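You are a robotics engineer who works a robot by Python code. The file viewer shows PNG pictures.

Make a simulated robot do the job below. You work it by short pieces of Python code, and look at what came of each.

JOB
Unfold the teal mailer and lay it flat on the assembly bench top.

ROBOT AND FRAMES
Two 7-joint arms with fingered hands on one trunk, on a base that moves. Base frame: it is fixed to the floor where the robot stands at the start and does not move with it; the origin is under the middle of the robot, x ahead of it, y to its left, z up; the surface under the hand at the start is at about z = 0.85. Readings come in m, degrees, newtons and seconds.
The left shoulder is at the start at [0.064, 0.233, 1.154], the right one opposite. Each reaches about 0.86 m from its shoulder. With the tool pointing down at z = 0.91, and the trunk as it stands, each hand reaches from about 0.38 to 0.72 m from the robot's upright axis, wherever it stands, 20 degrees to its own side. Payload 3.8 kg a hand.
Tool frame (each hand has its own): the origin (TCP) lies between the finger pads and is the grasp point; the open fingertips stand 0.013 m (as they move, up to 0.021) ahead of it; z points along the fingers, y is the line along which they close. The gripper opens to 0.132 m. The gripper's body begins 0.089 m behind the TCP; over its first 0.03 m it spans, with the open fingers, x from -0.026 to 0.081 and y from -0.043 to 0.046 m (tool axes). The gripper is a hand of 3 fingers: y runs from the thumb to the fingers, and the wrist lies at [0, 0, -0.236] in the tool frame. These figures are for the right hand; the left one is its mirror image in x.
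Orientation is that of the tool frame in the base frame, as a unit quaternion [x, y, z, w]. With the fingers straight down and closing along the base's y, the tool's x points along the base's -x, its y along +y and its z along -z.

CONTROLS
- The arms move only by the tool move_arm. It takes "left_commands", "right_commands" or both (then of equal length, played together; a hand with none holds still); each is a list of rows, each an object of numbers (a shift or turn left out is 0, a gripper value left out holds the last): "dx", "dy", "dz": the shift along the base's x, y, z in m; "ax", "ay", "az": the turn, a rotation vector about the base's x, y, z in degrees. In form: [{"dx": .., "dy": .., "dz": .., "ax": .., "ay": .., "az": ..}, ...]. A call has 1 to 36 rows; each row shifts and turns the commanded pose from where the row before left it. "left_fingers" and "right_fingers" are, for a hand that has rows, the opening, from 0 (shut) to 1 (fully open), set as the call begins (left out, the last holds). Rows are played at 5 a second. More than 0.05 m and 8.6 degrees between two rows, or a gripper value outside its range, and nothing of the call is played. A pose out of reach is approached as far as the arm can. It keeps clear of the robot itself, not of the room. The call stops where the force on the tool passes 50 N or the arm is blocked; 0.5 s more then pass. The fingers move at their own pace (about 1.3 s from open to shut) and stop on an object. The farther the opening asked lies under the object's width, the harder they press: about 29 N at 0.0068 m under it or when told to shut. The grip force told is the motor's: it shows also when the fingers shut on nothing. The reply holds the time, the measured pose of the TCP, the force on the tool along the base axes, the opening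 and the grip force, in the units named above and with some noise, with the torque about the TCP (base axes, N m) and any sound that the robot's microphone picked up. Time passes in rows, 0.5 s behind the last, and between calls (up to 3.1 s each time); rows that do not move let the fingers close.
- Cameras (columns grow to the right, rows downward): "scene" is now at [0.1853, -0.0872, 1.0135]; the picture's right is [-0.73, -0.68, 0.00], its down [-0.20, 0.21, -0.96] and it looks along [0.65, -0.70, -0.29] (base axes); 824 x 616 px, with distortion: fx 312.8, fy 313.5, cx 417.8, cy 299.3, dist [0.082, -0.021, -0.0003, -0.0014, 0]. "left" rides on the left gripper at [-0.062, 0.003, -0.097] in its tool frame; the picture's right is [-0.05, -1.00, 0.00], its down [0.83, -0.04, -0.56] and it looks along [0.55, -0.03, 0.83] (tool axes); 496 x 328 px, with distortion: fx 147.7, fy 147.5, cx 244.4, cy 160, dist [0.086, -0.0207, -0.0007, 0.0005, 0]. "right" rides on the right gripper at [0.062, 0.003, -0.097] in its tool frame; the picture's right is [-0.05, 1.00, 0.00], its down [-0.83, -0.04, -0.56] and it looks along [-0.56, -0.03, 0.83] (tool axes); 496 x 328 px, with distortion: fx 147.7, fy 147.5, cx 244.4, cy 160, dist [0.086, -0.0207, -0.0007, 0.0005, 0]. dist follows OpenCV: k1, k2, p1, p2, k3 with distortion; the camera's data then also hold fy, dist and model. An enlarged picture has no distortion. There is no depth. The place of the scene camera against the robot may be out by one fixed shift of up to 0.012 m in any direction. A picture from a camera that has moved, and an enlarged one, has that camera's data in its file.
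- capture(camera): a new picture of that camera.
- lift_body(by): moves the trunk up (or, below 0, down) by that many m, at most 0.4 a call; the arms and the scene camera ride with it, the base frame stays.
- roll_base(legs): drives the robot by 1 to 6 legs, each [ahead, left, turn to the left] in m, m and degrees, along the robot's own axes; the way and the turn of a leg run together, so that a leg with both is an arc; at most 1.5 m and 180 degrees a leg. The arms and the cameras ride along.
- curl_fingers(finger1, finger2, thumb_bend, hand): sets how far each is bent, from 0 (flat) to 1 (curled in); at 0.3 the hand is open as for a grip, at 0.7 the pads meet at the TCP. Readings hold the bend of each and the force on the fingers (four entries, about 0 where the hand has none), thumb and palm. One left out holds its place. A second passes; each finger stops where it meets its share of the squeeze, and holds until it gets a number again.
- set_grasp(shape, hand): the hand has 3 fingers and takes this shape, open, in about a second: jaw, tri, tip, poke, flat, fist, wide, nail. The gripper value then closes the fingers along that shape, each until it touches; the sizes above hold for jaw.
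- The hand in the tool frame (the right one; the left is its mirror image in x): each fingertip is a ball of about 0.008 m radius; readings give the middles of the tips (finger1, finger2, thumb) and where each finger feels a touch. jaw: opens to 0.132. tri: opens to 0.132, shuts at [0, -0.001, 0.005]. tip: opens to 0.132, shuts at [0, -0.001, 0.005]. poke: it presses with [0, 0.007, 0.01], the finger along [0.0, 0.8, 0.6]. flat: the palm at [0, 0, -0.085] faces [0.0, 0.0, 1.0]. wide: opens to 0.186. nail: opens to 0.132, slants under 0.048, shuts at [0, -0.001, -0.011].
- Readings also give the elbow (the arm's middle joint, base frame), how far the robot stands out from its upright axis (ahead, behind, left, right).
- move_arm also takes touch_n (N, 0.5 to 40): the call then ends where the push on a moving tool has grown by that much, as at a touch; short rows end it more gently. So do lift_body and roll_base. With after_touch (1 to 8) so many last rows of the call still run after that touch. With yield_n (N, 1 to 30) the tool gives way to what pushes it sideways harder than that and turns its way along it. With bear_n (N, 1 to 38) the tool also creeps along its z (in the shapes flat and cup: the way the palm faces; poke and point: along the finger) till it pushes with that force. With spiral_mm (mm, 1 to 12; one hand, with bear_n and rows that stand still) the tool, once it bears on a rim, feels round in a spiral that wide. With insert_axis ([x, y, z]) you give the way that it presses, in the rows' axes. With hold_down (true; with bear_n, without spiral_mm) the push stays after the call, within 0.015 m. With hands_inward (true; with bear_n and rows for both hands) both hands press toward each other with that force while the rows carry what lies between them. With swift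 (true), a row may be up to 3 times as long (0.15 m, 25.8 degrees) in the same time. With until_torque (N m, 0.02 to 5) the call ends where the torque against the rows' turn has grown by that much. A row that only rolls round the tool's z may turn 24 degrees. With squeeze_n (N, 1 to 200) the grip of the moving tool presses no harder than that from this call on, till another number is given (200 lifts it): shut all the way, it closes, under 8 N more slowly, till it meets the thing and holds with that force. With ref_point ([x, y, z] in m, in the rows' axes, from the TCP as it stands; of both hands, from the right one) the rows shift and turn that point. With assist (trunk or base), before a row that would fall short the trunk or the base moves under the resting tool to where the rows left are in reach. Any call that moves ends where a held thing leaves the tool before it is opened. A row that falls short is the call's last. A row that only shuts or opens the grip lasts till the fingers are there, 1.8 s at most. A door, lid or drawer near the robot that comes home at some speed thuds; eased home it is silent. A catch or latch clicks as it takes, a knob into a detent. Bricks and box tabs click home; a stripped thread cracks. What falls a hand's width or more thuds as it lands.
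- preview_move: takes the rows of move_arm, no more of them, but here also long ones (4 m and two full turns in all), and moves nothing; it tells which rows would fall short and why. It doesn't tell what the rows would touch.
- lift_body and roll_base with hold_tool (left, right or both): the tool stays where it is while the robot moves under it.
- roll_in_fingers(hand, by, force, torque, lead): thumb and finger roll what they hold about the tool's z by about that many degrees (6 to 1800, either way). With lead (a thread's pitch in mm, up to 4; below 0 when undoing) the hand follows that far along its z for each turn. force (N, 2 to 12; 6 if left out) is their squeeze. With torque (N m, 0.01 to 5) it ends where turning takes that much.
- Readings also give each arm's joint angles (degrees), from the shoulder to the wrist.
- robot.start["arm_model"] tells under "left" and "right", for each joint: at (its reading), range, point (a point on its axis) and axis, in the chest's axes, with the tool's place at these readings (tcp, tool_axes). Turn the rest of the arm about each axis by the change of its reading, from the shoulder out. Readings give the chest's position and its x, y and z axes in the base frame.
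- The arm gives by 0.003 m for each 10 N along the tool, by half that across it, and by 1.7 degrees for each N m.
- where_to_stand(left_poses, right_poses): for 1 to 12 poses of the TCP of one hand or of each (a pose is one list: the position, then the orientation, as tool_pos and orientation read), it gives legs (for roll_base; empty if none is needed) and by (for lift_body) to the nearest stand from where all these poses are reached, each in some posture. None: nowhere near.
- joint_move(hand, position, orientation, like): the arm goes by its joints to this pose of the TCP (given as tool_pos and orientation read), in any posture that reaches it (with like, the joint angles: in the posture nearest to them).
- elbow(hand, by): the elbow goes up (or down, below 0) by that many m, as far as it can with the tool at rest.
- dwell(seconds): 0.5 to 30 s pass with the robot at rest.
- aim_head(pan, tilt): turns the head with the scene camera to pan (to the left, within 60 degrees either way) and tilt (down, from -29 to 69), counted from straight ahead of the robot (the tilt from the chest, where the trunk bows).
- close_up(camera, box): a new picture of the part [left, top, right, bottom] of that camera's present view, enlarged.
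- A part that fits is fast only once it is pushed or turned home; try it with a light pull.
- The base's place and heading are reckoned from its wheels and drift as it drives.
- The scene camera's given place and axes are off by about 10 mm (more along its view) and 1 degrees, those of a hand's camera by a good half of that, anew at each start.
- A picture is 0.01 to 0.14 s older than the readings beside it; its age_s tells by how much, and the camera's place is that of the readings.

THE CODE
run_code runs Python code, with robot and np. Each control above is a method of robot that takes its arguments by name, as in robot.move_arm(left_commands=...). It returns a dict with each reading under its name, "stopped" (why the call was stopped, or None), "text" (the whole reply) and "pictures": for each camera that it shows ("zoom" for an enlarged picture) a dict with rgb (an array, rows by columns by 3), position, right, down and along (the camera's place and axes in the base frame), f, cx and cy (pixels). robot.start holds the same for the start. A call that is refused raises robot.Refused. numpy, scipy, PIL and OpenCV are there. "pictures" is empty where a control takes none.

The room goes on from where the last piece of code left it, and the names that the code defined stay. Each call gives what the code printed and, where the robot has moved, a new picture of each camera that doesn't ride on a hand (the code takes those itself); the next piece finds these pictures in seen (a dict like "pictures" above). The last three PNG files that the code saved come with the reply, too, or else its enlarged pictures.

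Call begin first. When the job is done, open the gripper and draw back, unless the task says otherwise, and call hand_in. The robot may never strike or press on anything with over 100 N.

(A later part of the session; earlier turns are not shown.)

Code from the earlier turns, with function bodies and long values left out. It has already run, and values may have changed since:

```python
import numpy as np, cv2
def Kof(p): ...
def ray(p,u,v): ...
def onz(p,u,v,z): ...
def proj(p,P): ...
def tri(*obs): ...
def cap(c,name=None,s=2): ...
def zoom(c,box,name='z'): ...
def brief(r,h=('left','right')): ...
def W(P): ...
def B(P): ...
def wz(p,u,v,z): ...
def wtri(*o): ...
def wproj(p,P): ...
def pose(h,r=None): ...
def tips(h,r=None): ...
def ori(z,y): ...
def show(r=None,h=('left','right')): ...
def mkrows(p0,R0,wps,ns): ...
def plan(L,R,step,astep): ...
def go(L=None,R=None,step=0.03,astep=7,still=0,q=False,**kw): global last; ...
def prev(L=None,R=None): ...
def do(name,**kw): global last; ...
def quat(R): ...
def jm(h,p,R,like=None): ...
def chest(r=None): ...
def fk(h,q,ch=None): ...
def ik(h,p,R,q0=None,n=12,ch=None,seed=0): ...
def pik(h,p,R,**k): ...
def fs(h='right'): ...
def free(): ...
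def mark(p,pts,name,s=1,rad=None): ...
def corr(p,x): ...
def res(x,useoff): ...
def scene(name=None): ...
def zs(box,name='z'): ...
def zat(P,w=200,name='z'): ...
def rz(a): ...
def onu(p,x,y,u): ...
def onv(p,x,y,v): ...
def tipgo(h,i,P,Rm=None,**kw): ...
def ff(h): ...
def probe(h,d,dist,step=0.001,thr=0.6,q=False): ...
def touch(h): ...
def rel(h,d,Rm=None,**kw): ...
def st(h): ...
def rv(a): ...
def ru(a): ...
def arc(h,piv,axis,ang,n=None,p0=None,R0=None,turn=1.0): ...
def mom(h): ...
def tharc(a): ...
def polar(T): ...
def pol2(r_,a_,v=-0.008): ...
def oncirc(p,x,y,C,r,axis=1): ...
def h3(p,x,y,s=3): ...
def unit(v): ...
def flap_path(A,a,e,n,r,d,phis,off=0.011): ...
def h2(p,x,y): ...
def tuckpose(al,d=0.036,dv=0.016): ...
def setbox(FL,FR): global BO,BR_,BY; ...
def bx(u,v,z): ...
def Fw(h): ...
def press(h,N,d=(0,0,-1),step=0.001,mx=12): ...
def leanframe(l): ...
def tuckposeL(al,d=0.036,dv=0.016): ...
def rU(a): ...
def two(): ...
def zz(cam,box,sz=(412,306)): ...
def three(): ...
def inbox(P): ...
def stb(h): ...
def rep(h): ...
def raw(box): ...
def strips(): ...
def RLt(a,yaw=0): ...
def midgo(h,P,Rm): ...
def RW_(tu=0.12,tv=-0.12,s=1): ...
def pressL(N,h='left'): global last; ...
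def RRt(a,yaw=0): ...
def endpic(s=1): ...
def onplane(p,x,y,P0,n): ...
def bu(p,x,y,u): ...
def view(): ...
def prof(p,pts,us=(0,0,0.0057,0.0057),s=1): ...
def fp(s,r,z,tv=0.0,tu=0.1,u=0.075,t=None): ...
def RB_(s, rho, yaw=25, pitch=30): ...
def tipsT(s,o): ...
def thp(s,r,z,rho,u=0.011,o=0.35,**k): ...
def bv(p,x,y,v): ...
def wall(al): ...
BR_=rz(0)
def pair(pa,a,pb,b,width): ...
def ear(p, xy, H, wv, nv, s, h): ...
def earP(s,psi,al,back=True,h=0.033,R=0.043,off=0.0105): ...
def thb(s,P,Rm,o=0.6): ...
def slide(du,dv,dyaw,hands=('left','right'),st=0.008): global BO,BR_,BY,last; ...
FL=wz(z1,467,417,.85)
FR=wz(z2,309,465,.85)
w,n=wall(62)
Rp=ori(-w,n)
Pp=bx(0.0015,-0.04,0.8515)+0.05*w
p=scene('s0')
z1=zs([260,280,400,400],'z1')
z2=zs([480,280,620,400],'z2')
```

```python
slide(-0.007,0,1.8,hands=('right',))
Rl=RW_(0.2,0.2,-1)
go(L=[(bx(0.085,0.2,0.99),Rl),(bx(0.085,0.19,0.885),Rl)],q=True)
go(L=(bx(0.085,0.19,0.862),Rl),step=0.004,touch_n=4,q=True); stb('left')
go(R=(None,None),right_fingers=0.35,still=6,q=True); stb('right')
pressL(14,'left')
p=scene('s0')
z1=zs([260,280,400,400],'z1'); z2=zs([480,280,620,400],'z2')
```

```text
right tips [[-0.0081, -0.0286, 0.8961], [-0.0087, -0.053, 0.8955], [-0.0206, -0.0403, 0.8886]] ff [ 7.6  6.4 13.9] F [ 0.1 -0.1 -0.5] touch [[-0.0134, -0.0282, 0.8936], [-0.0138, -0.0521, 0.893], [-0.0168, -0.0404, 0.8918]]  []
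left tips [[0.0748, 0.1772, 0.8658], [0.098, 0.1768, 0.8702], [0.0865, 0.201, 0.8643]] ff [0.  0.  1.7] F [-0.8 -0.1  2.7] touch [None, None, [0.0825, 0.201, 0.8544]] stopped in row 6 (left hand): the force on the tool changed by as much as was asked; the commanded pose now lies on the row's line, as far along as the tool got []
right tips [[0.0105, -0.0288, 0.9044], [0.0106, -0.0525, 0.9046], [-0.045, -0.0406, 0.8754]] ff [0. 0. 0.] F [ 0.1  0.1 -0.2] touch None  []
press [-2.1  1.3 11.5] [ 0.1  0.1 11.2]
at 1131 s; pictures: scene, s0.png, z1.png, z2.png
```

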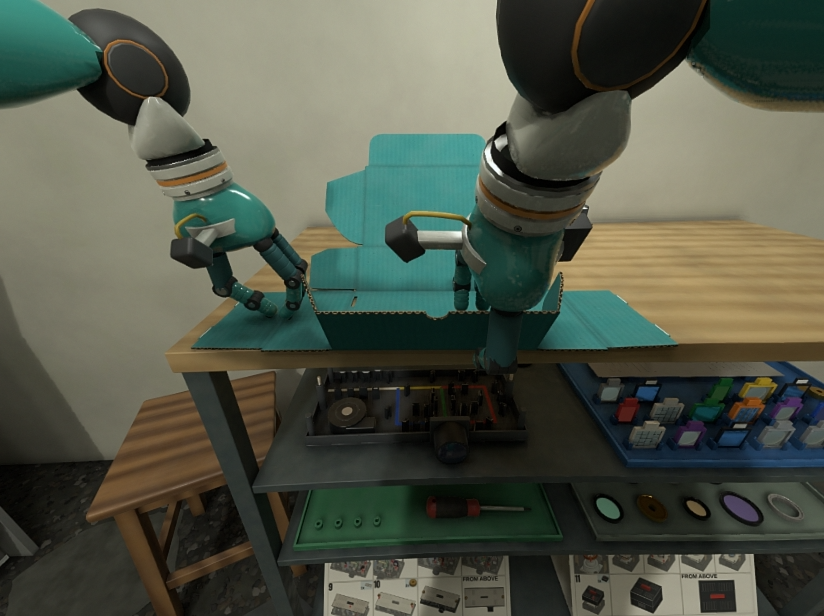

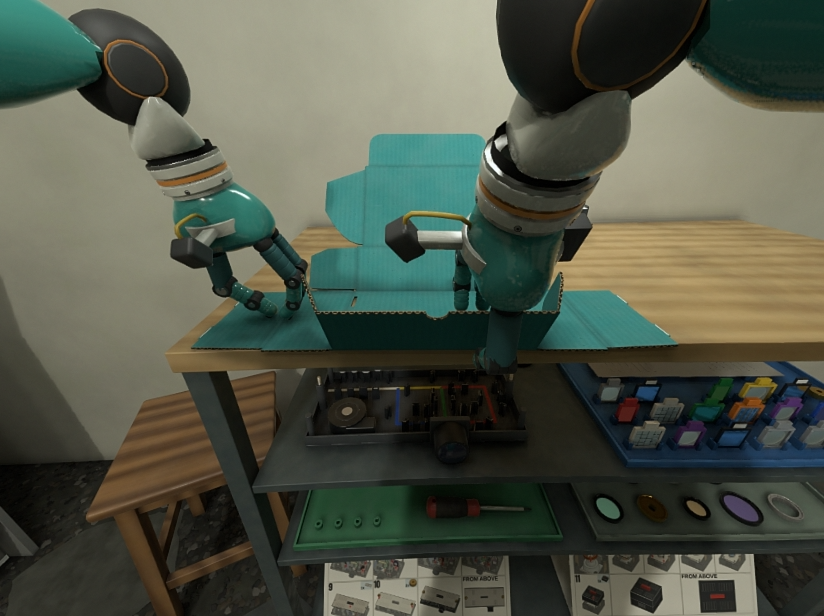

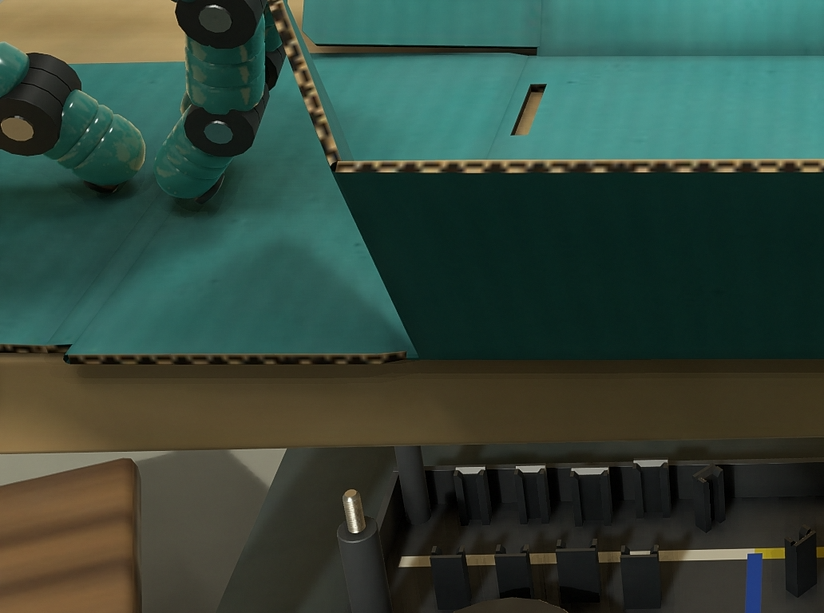

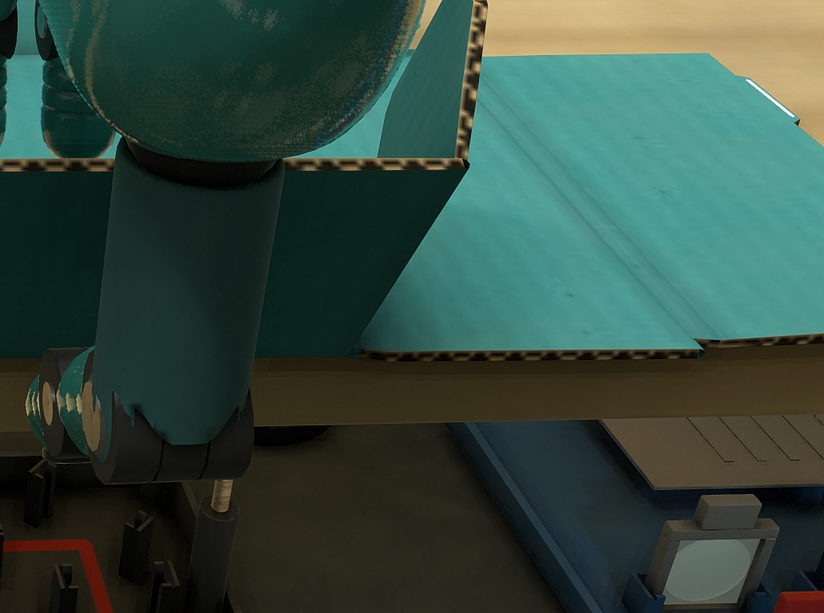

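```python
FL=wz(z1,415,359,.85);FR=wz(z2,352,357,.85);print(FL,FR); setbox(FL,FR)
def wallP(al,h=0.053,v=-0.045,off=0.0105):
    w,n=wall(al); return bx(0.0,v,0.8515)+h*w+off*n
Rq=BR_@ori([0.3,0.1,-1],[1,0,0])
go(R=(None,None),right_fingers=0.55,still=3,q=True)
go(R=midgo('right',wallP(70),Rq),q=True); stb('right')
path=[midgo('right',wallP(a),Rq) for a in range(62,29,-4)]
prev(R=[midgo('right',wallP(a),Rq) for a in range(62,-25,-8)])
go(R=path,q=True,touch_n=8); stb('right'); stb('left')
p=scene('s0')
```

```text
[0.372  0.0985 0.85  ] [ 0.371  -0.1283  0.85  ]
box [ 0.3715 -0.0149  0.85  ] -0.3 0.2268
right tips [[-0.0079, -0.0329, 0.9064], [-0.0074, -0.0573, 0.9045], [-0.0926, -0.0427, 0.8805]] ff [0. 0. 0.] F [ 0.7 -0.6 -0.2] touch None  []
every row is in reach
right fingertips at the last pose, as now bent (base frame): [[0.167, -0.409, 0.846], [0.157, -0.431, 0.843], [0.085, -0.382, 0.82]]
right tips [[-0.0393, -0.0316, 0.8879], [-0.0398, -0.0563, 0.8867], [-0.125, -0.0418, 0.8625]] ff [0.3 1.8 0. ] F [ 2.2 -0.2  0.9] touch [[-0.044, -0.0319, 0.8821], [-0.0441, -0.0558, 0.8808], None]  []
left tips [[0.0607, 0.1809, 0.8646], [0.0838, 0.1819, 0.8691], [0.0713, 0.2054, 0.864]] ff [ 0.   0.  10.6] F [-1.7 -0.1 10.3] touch [None, None, [0.0685, 0.2049, 0.8527]]  []
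at 1136 s; pictures: scene, s0.png
```

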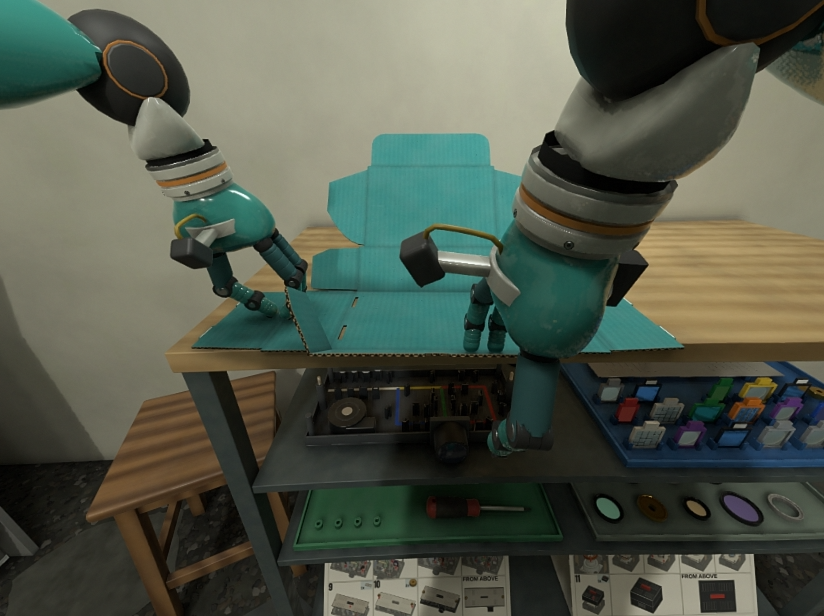

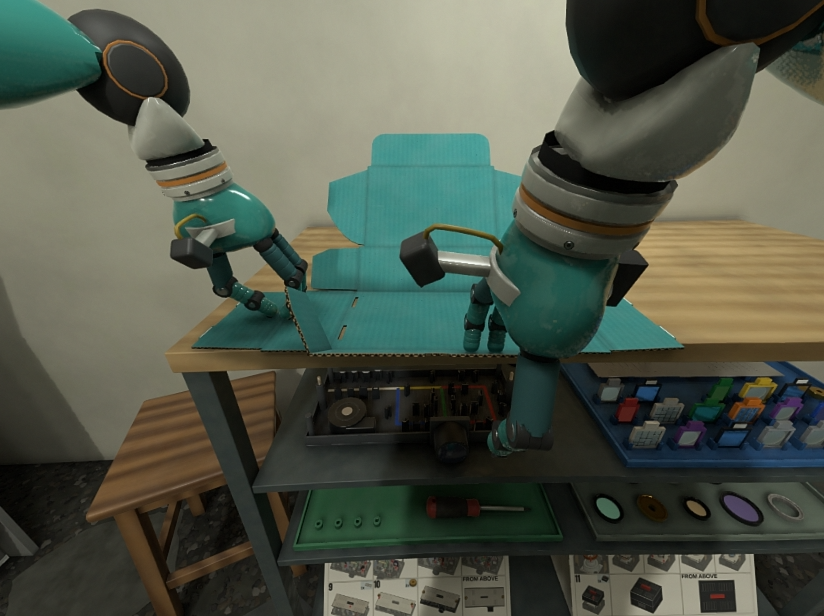

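```python
Rq=BR_@ori([0.2,0.15,-1],[1,0,0])
path=[midgo('right',wallP(a),Rq) for a in range(26,-15,-4)]
go(R=path,q=True,touch_n=8,still=3); stb('right'); stb('left')
z1=zs([240,290,420,460],'z1')
go(R=[midgo('right',wallP(a),Rq) for a in range(-10,31,8)],q=True)
z2=zs([240,290,420,460],'z2')
p=scene('s0')
```

```text
right tips [[-0.0563, -0.0344, 0.851], [-0.0578, -0.0579, 0.8473], [-0.143, -0.0431, 0.8321]] ff [0.  1.7 0.1] F [-0.5 -0.3  1.8] touch [None, [-0.0539, -0.0605, 0.8376], None]  []
left tips [[0.0607, 0.1804, 0.8648], [0.0838, 0.1813, 0.8693], [0.0709, 0.2062, 0.8635]] ff [0.  0.  9.3] F [-1.3 -0.1  9.9] touch [None, None, [0.0679, 0.2048, 0.8533]]  []
at 1141 s; pictures: scene, z1.png, z2.png, s0.png
```

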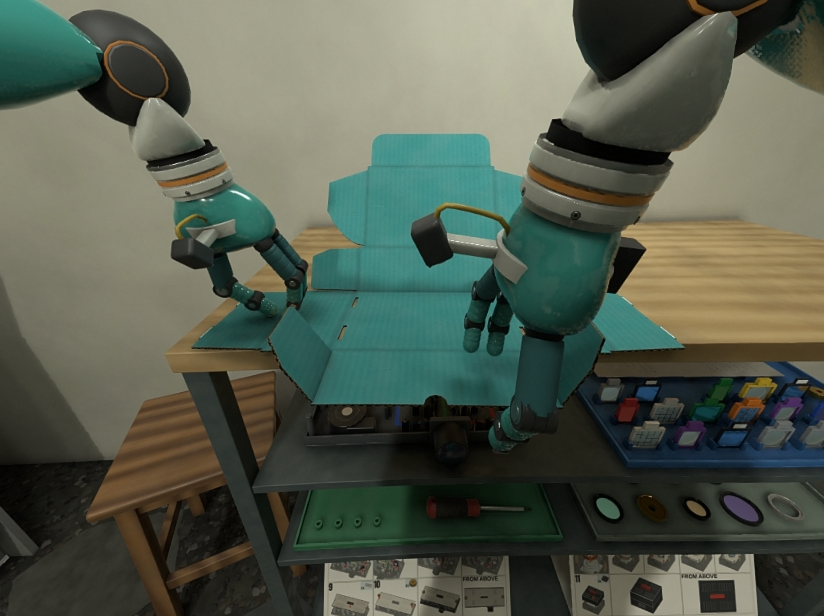

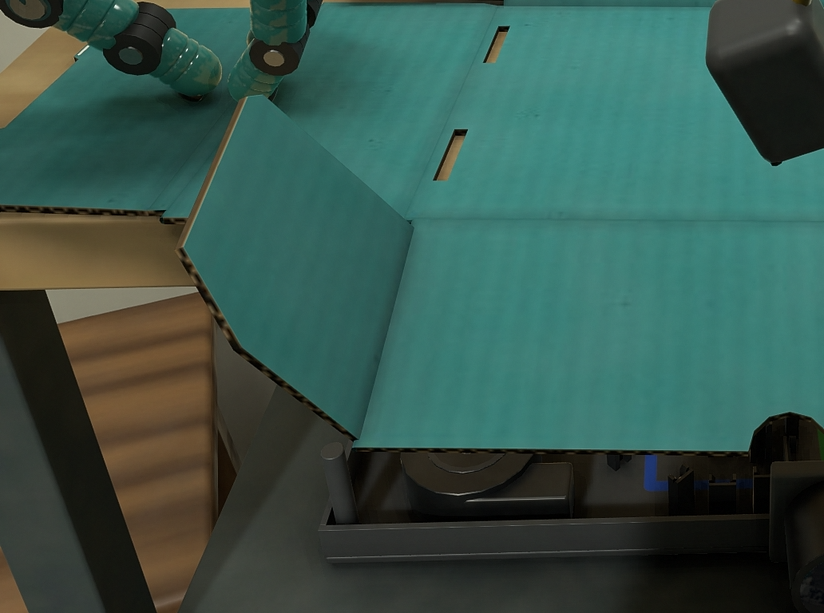

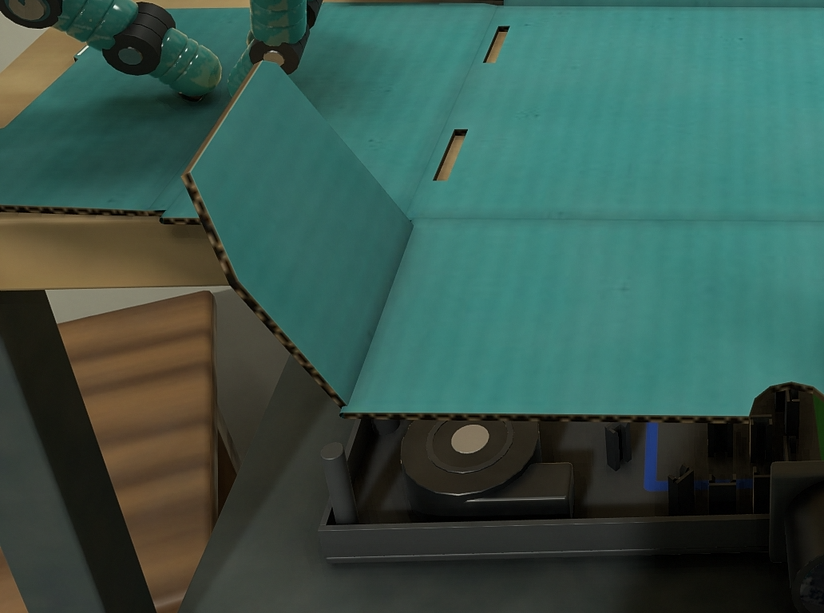

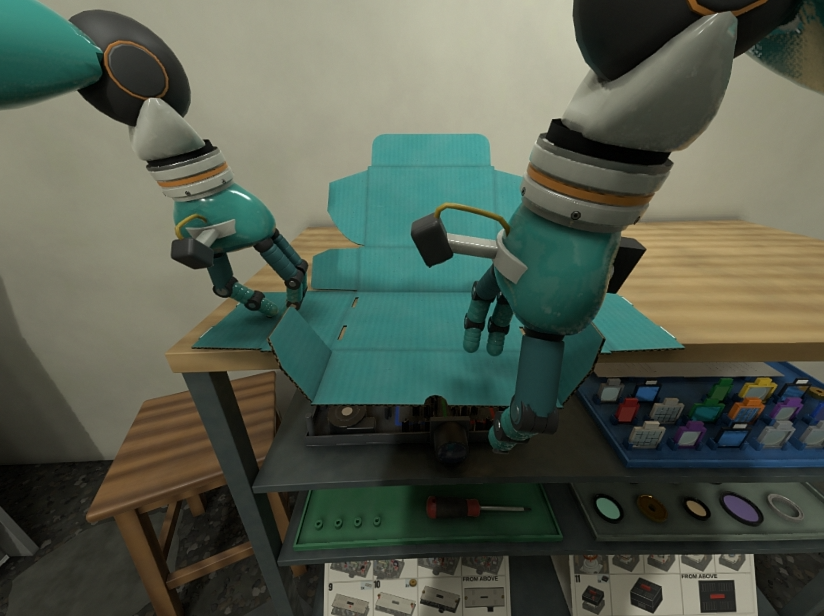

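```python
c0=wz(z2,413,221,.853);print(c0,inbox(c0))
def rayat(p,x,y,c,Ln):
    zs_=np.arange(0.80,0.90,0.0002); P=np.array([wz(p,x,y,z) for z in zs_]); d=np.abs(np.linalg.norm(P-c,axis=1)-Ln); i=d.argmin(); return P[i]
for zz,xy in ((z1,(354,447)),(z2,(343,413))):
    for z in (0.83,0.835,0.84,0.845,0.85,0.853,0.856): 
        P=wz(zz,*xy,z);d=P-c0; print(z,d.round(4),round(np.linalg.norm(d),4),round(np.degrees(np.arctan2(d[2],-d[0])),1))
print(wz(p,563,403,.85),wz(p,311,403,.85),wz(p,683,347,.853),wz(p,193,347,.853))
```

```text
[0.3674 0.0967 0.853 ] [[-0.0046  0.1116  0.853 ]]
0.83 [-0.0651  0.003  -0.023 ] 0.0691 -19.4
0.835 [-0.0698  0.001  -0.018 ] 0.072 -14.5
0.84 [-0.0744 -0.0011 -0.013 ] 0.0755 -9.9
0.845 [-0.079  -0.0031 -0.008 ] 0.0795 -5.8
0.85 [-0.0836 -0.0051 -0.003 ] 0.0838 -2.1
0.853 [-0.0864 -0.0064  0.    ] 0.0866 0.0
0.856 [-0.0891 -0.0076  0.003 ] 0.0895 1.9
0.83 [-0.0534  0.0091 -0.023 ] 0.0589 -23.3
0.835 [-0.0583  0.0069 -0.018 ] 0.0614 -17.2
0.84 [-0.0632  0.0048 -0.013 ] 0.0647 -11.6
0.845 [-0.068   0.0026 -0.008 ] 0.0685 -6.7
0.85 [-0.0729  0.0004 -0.003 ] 0.0729 -2.4
0.853 [-0.0758 -0.0009  0.    ] 0.0758 0.0
0.856 [-0.0787 -0.0022  0.003 ] 0.0788 2.2
[ 0.2948 -0.1246  0.85  ] [0.2961 0.0981 0.85  ] [ 0.3738 -0.283   0.853 ] [0.3778 0.2464 0.853 ]
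at 1141 s; pictures: none, as the robot has not moved
```

```python
setbox(np.array([0.3685,0.1,0.85]),np.array([0.3672,-0.127,0.85]))
Re=RW_(0.05,0.15,1)
def eP(s,psi,al=-2): return earP(s,psi,al,back=False,h=0.037,R=0.043)
pr,_=pose('right')
go(R=(pr+[0.0,0,0.075],None),q=True)
P0=eP(1,90)
go(R=[midgo('right',P0+[0,0.0,0.05],Re),midgo('right',P0,Re)],q=True); stb('right')
p=scene('s0');cap('right','cr');None
```

```text
box [ 0.3679 -0.0135  0.85  ] -0.3 0.227
right tips [[-0.0489, -0.0992, 0.893], [-0.0246, -0.0993, 0.8949], [-0.0367, -0.1865, 0.8806]] ff [0. 0. 0.] F [-0.2 -0.1 -0.4] touch None  []
at 1145 s; pictures: scene, s0.png, cr.png
```

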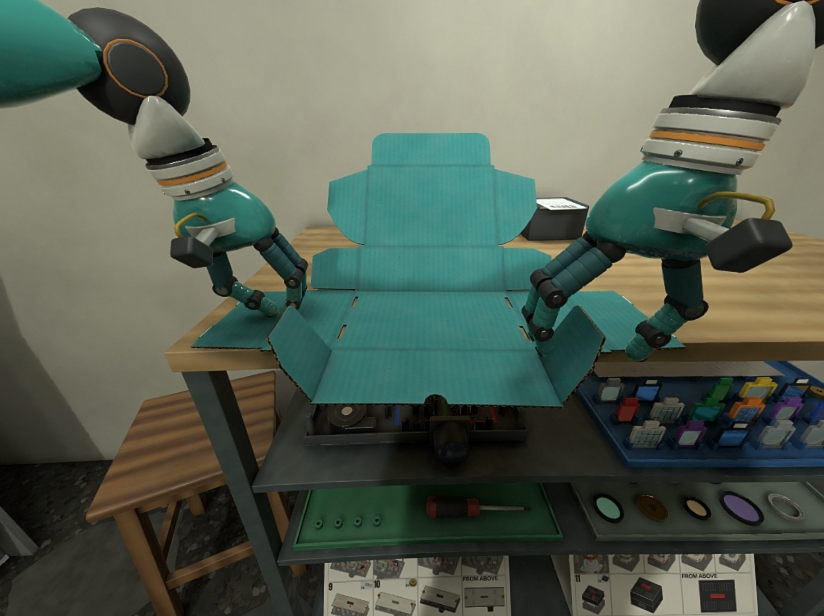

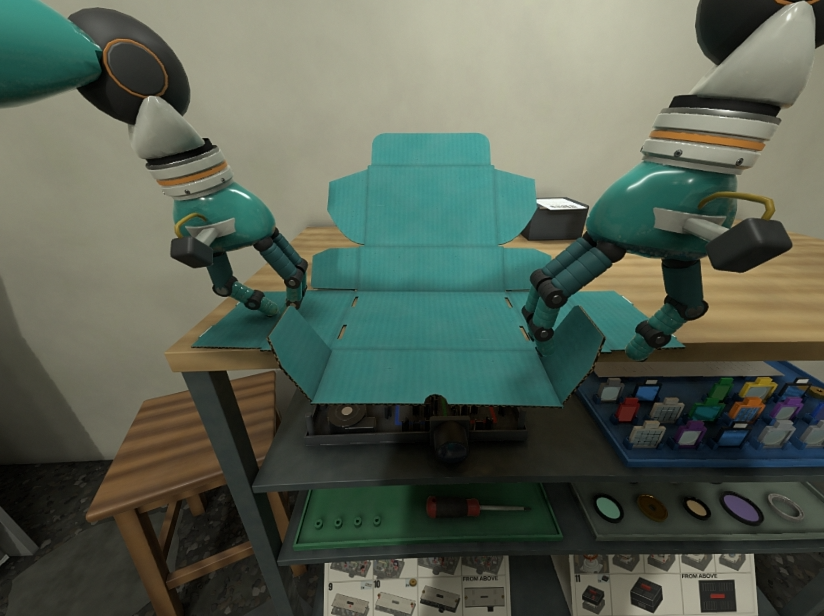

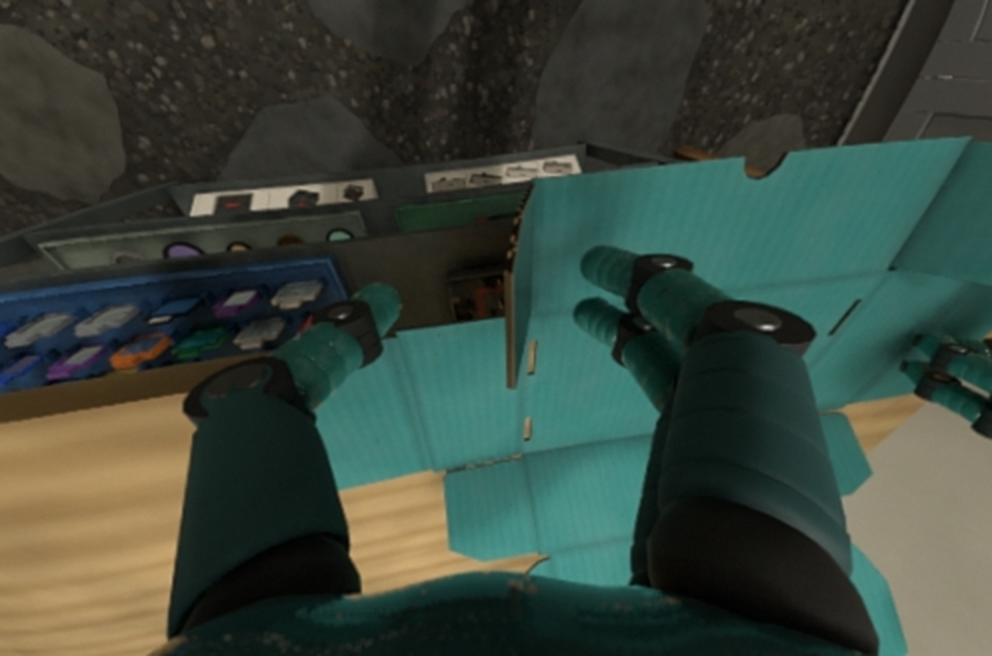

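```python
pressL(13,'left')
go(R=[midgo('right',eP(1,a,-2 if a>10 else -4),Re) for a in list(range(75,-12,-6))+[-13]],q=True,touch_n=7,still=3); stb('right')
z1=zs([500,310,680,460],'z1')
go(R=[midgo('right',eP(1,a),Re) for a in range(-5,41,9)],q=True)
z2=zs([500,310,680,460],'z2')
p=scene('s0')
```

```text
press [-1.3  0.6 10.6] [ 0.   0.1 10.8]
right tips [[-0.0505, -0.1552, 0.8482], [-0.0255, -0.1559, 0.8497], [-0.0376, -0.2431, 0.8352]] ff [0.  0.5 0.1] F [ 0.3 -0.1  0.4] touch [None, [-0.0211, -0.1533, 0.8393], None]  []
at 1152 s; pictures: scene, z1.png, z2.png, s0.png
```

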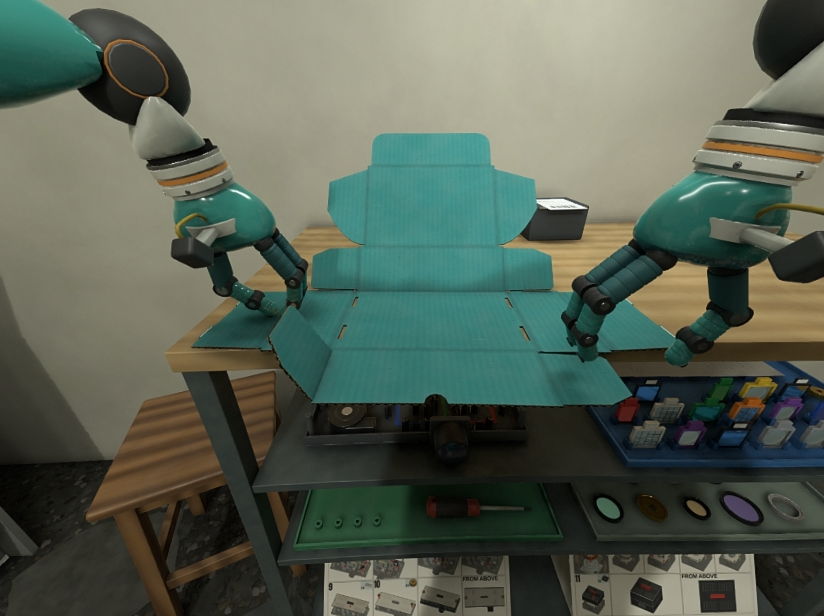

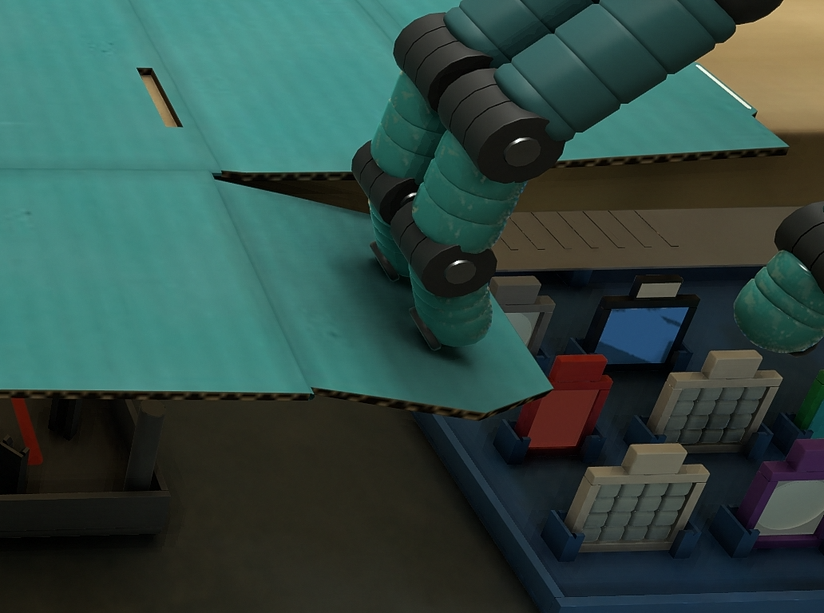

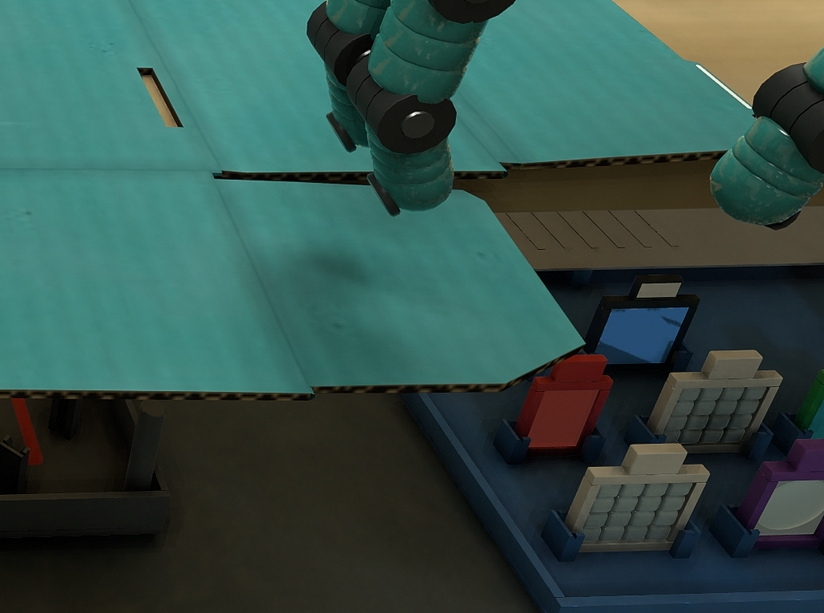

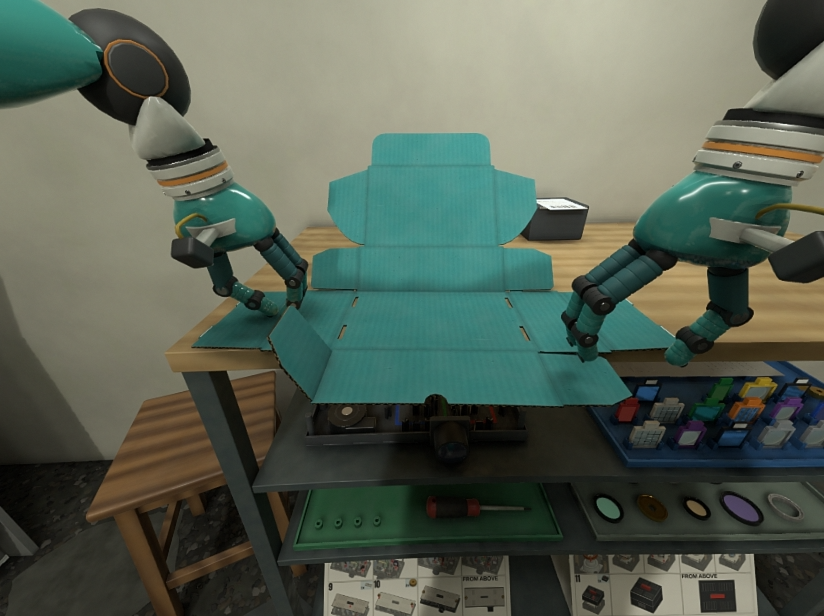

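```python
Rr=RW_(0.2,0.2,1)
pr,_=pose('right')
go(R=[(pr+[0,0,0.03],None),(bx(0.075,-0.19,0.93),Rr)],q=True)
go(R=(bx(0.075,-0.19,0.885),Rr),right_fingers=0.06,still=3,q=True)
go(R=(bx(0.075,-0.19,0.862),Rr),step=0.004,touch_n=4,q=True); stb('right')
pl,_=pose('left')
go(L=[(pl+[0,0,0.02],None),(pl+[0,0.01,0.10],None)],q=True)
pressL(13,'right')
Rle=RW_(0.05,0.15,-1)
go(L=(bx(0.0,0.16,0.98),Rle),left_fingers=0.55,still=3,q=True)
P0=eP(-1,90)
go(L=[midgo('left',P0+[0,0.0,0.06],Rle),midgo('left',P0,Rle)],q=True); stb('left')
p=scene('s0');cap('left','cl');None
```

```text
right tips [[0.0648, -0.1746, 0.8643], [0.0891, -0.1739, 0.8698], [0.0786, -0.2001, 0.8646]] ff [0.1 0.  0.7] F [0.6 0.5 0.6] touch [None, None, [0.075, -0.1993, 0.8532]] stopped in row 6 (right hand): the force on the tool changed by as much as was asked; the commanded pose now lies on the row's line, as far along as the tool got []
press [-1.6 -1.2 10.4] [0.  0.  9.9]
left tips [[-0.0489, 0.1023, 0.8932], [-0.0243, 0.1023, 0.8958], [-0.0368, 0.1899, 0.8814]] ff [0. 0. 0.] F [-0.9 -0.1 -0.2] touch None  []
at 1164 s; pictures: scene, s0.png, cl.png
```

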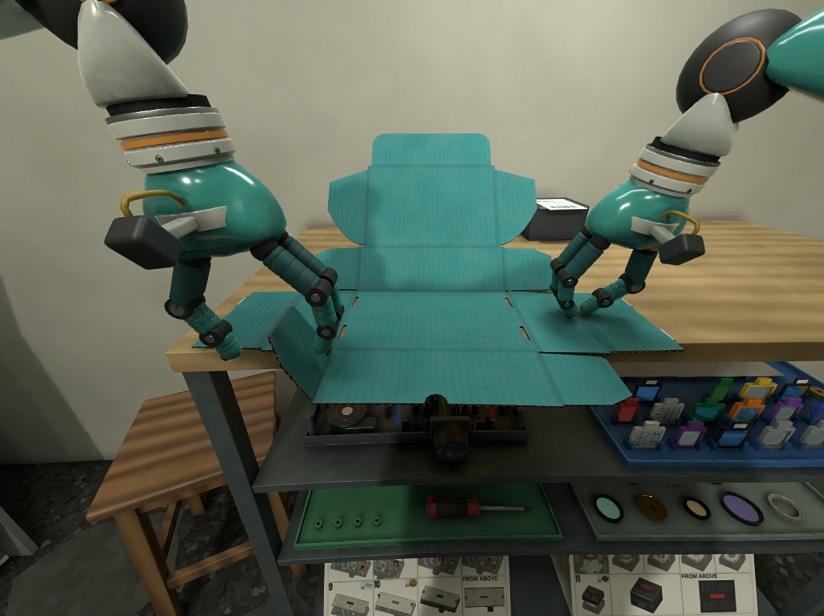

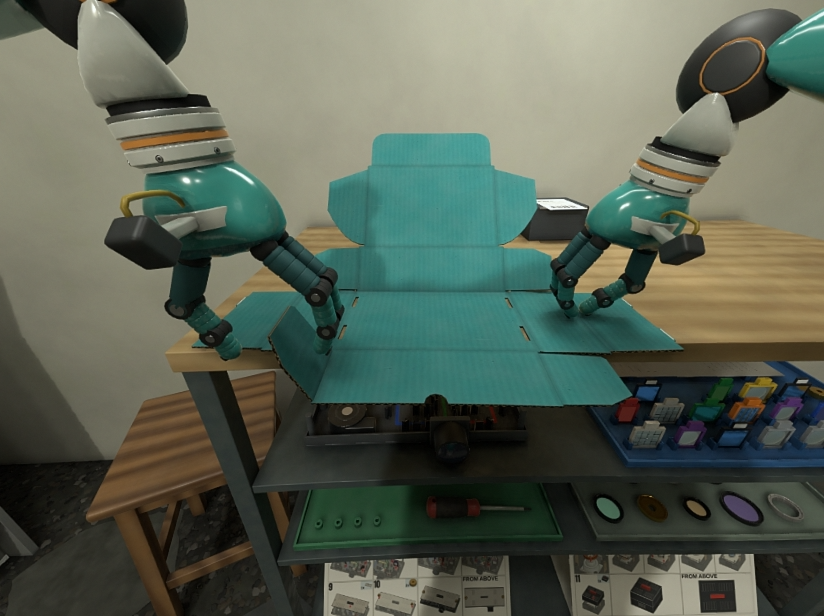

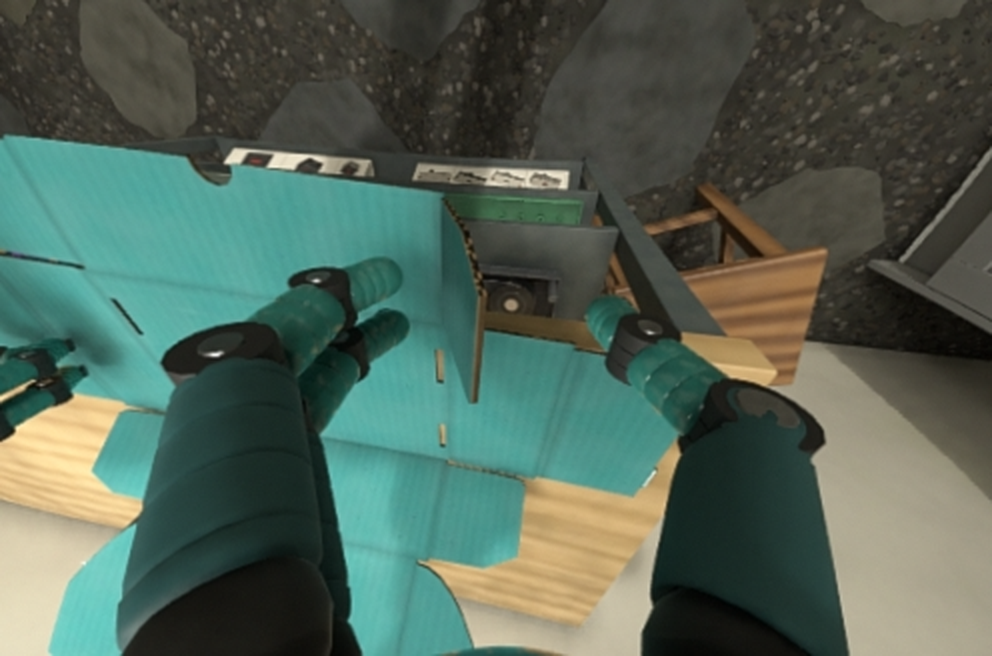

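```python
pressL(13,'right')
go(L=[midgo('left',eP(-1,a,-2 if a>10 else -4),Rle) for a in list(range(75,-10,-6))+[-11.5]],q=True,touch_n=7,still=3); stb('left')
z1=zs([200,310,380,460],'z1')
go(L=[midgo('left',eP(-1,a),Rle) for a in range(-5,41,9)],q=True)
rel('left',[0,0.02,0.08],q=True)
z2=zs([200,310,380,460],'z2')
p=scene('s0')
```

```text
press [-2.2 -1.5 11.6] [ 0.   0.  10.5]
left tips [[-0.0494, 0.1543, 0.8521], [-0.0245, 0.1556, 0.8531], [-0.0362, 0.2432, 0.8386]] ff [0.  0.4 0.1] F [-0.3 -0.2  0.1] touch [None, [-0.021, 0.1537, 0.8445], None]  []
at 1171 s; pictures: scene, z1.png, z2.png, s0.png
```

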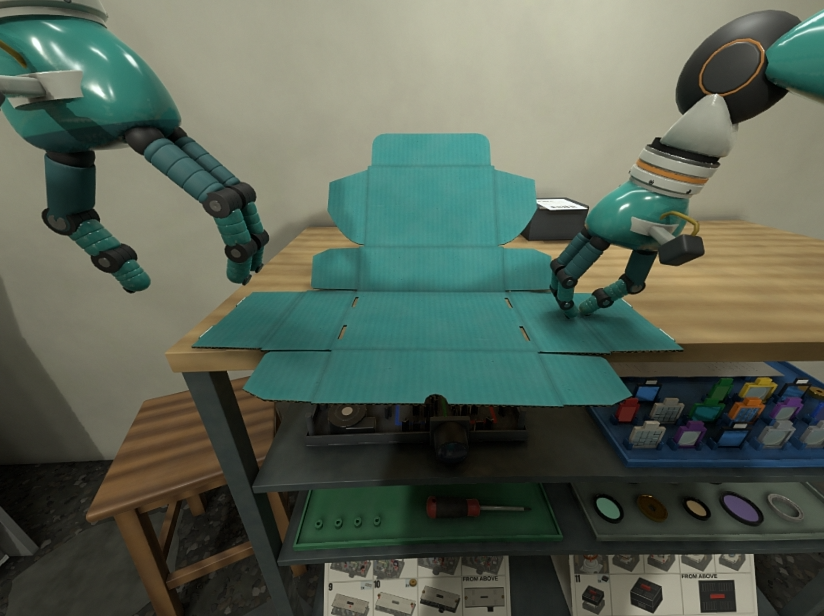

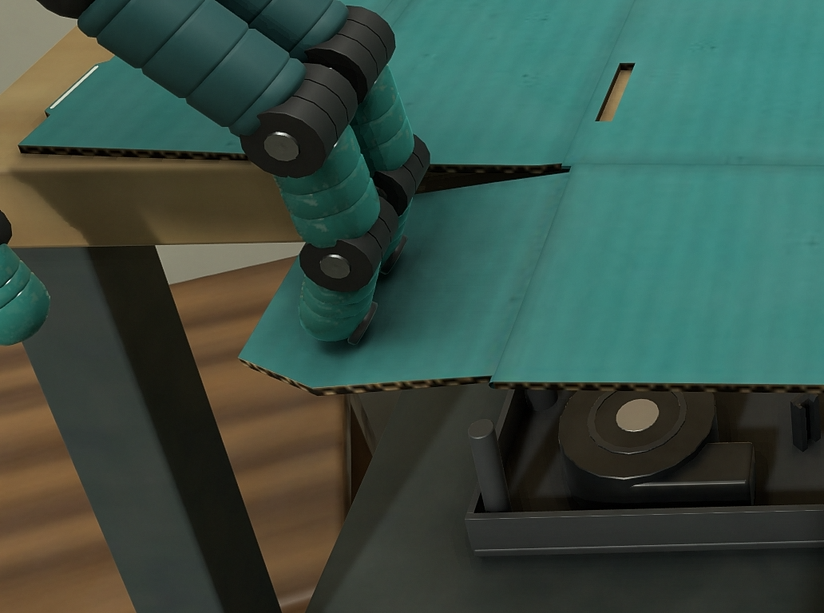

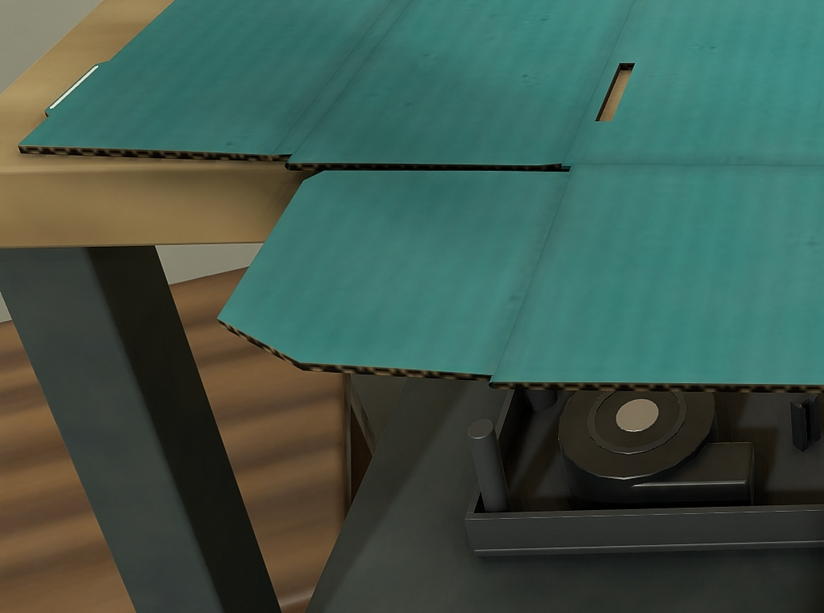

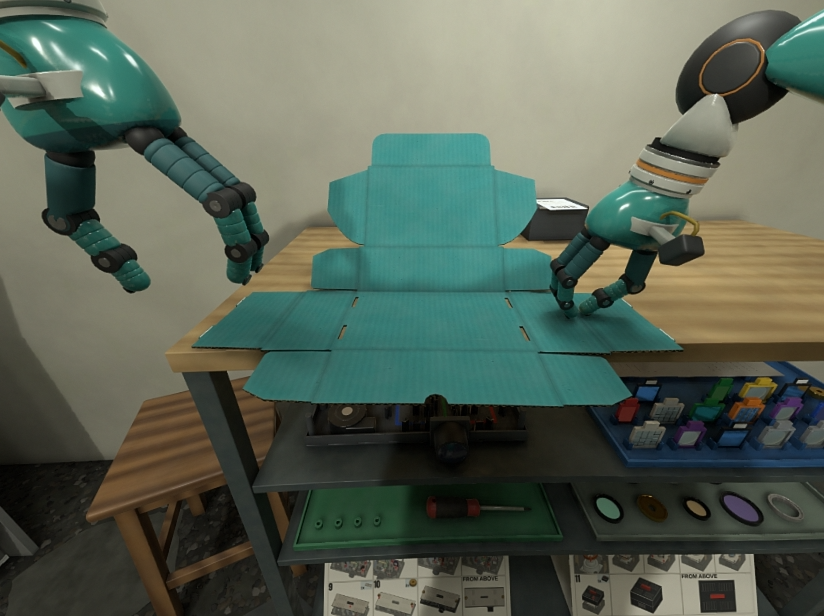

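```python
z1=zs([290,120,450,310],'z1'); z2=zs([420,120,580,310],'z2')
def bwP(al,h=0.058,v=0.04,off=0.0115):
    a=np.radians(al); return bx(0.146,v,0.8515)+h*(BR_@np.array([np.cos(a),0,np.sin(a)]))+off*(BR_@np.array([-np.sin(a),0,np.cos(a)]))
Rb=BR_@ori([0.7,-0.2,-1],[1,0,0])
prev(L=[thb(-1,bwP(a),Rb,0.06) for a in (75,60,40,20,0)])
```

```text
every row is in reach
left fingertips at the last pose, as now bent (base frame): [[0.47, -0.473, 0.896], [0.479, -0.451, 0.891], [0.403, -0.44, 0.845]]
at 1171 s; pictures: scene, z1.png, z2.png
```

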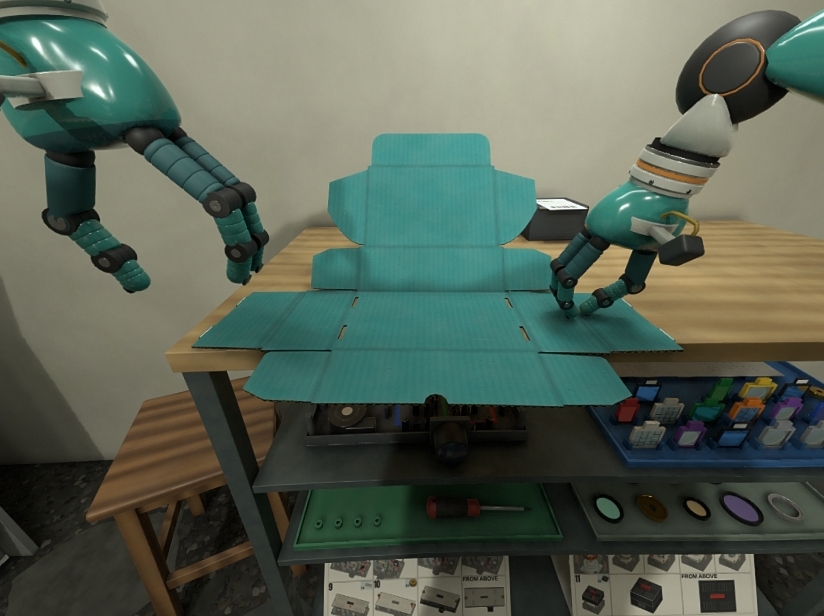

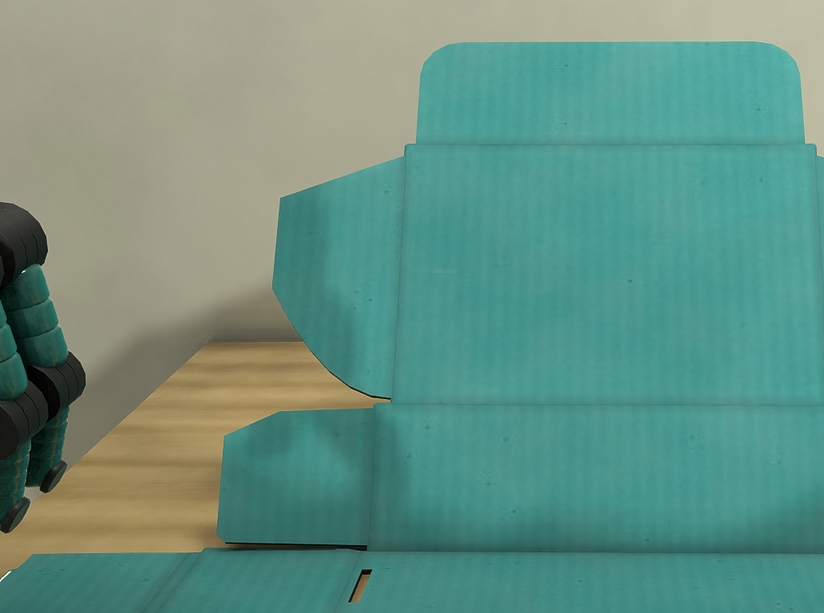

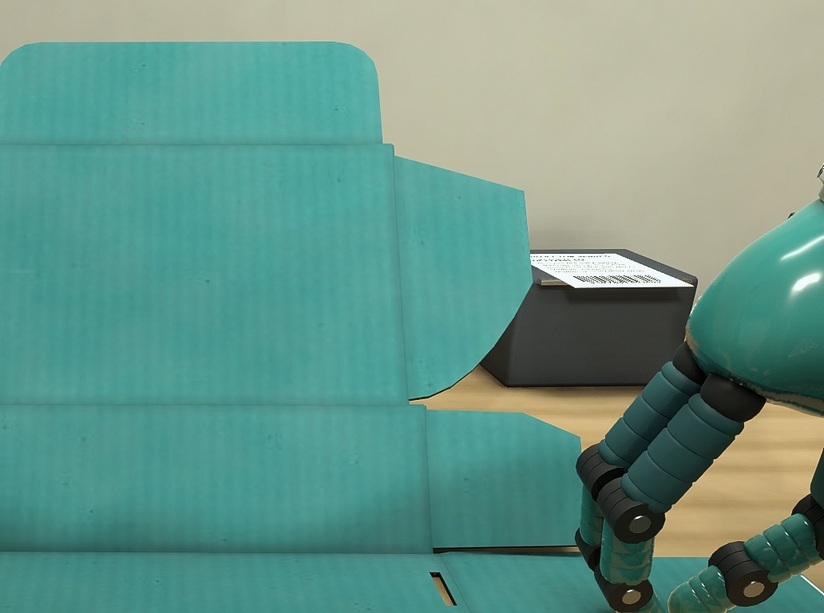

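```python
print(pair(z1,(369,550),z2,(433,553),0.225),pair(z1,(374,404),z2,(426,406),0.225))
go(L=(bx(0.08,0.10,0.97),Rb),left_fingers=0.06,still=3,q=True)
go(L=[thb(-1,bwP(60)+[-0.04,0,0.03],Rb,0.06),thb(-1,bwP(60),Rb,0.06)],q=True); stb('left')
pressL(13,'right')
go(L=[thb(-1,bwP(a),Rb,0.06) for a in range(55,19,-5)],q=True,touch_n=8); stb('left')
p=scene('s0')
```

```text
(array([0.1518, 0.1084, 0.85  ]), array([ 0.1481, -0.1164,  0.85  ])) (array([0.1953, 0.1083, 0.906 ]), array([ 0.1918, -0.1167,  0.906 ]))
left tips [[0.1872, 0.03, 0.9249], [0.1878, 0.0539, 0.9199], [0.1675, 0.0395, 0.9095]] ff [0.  0.1 0. ] F [-0.  -0.1 -0.3] touch None  []
press [-0.4 -1.2 11.5] [ 0.1  0.  11.3]
left tips [[0.2157, 0.0306, 0.8942], [0.2159, 0.0543, 0.8884], [0.1959, 0.0399, 0.8786]] ff [0.1 0.  1. ] F [ 0.1 -1.   1.4] touch [None, None, [0.1995, 0.0431, 0.8679]]  []
at 1179 s; pictures: scene, s0.png
```

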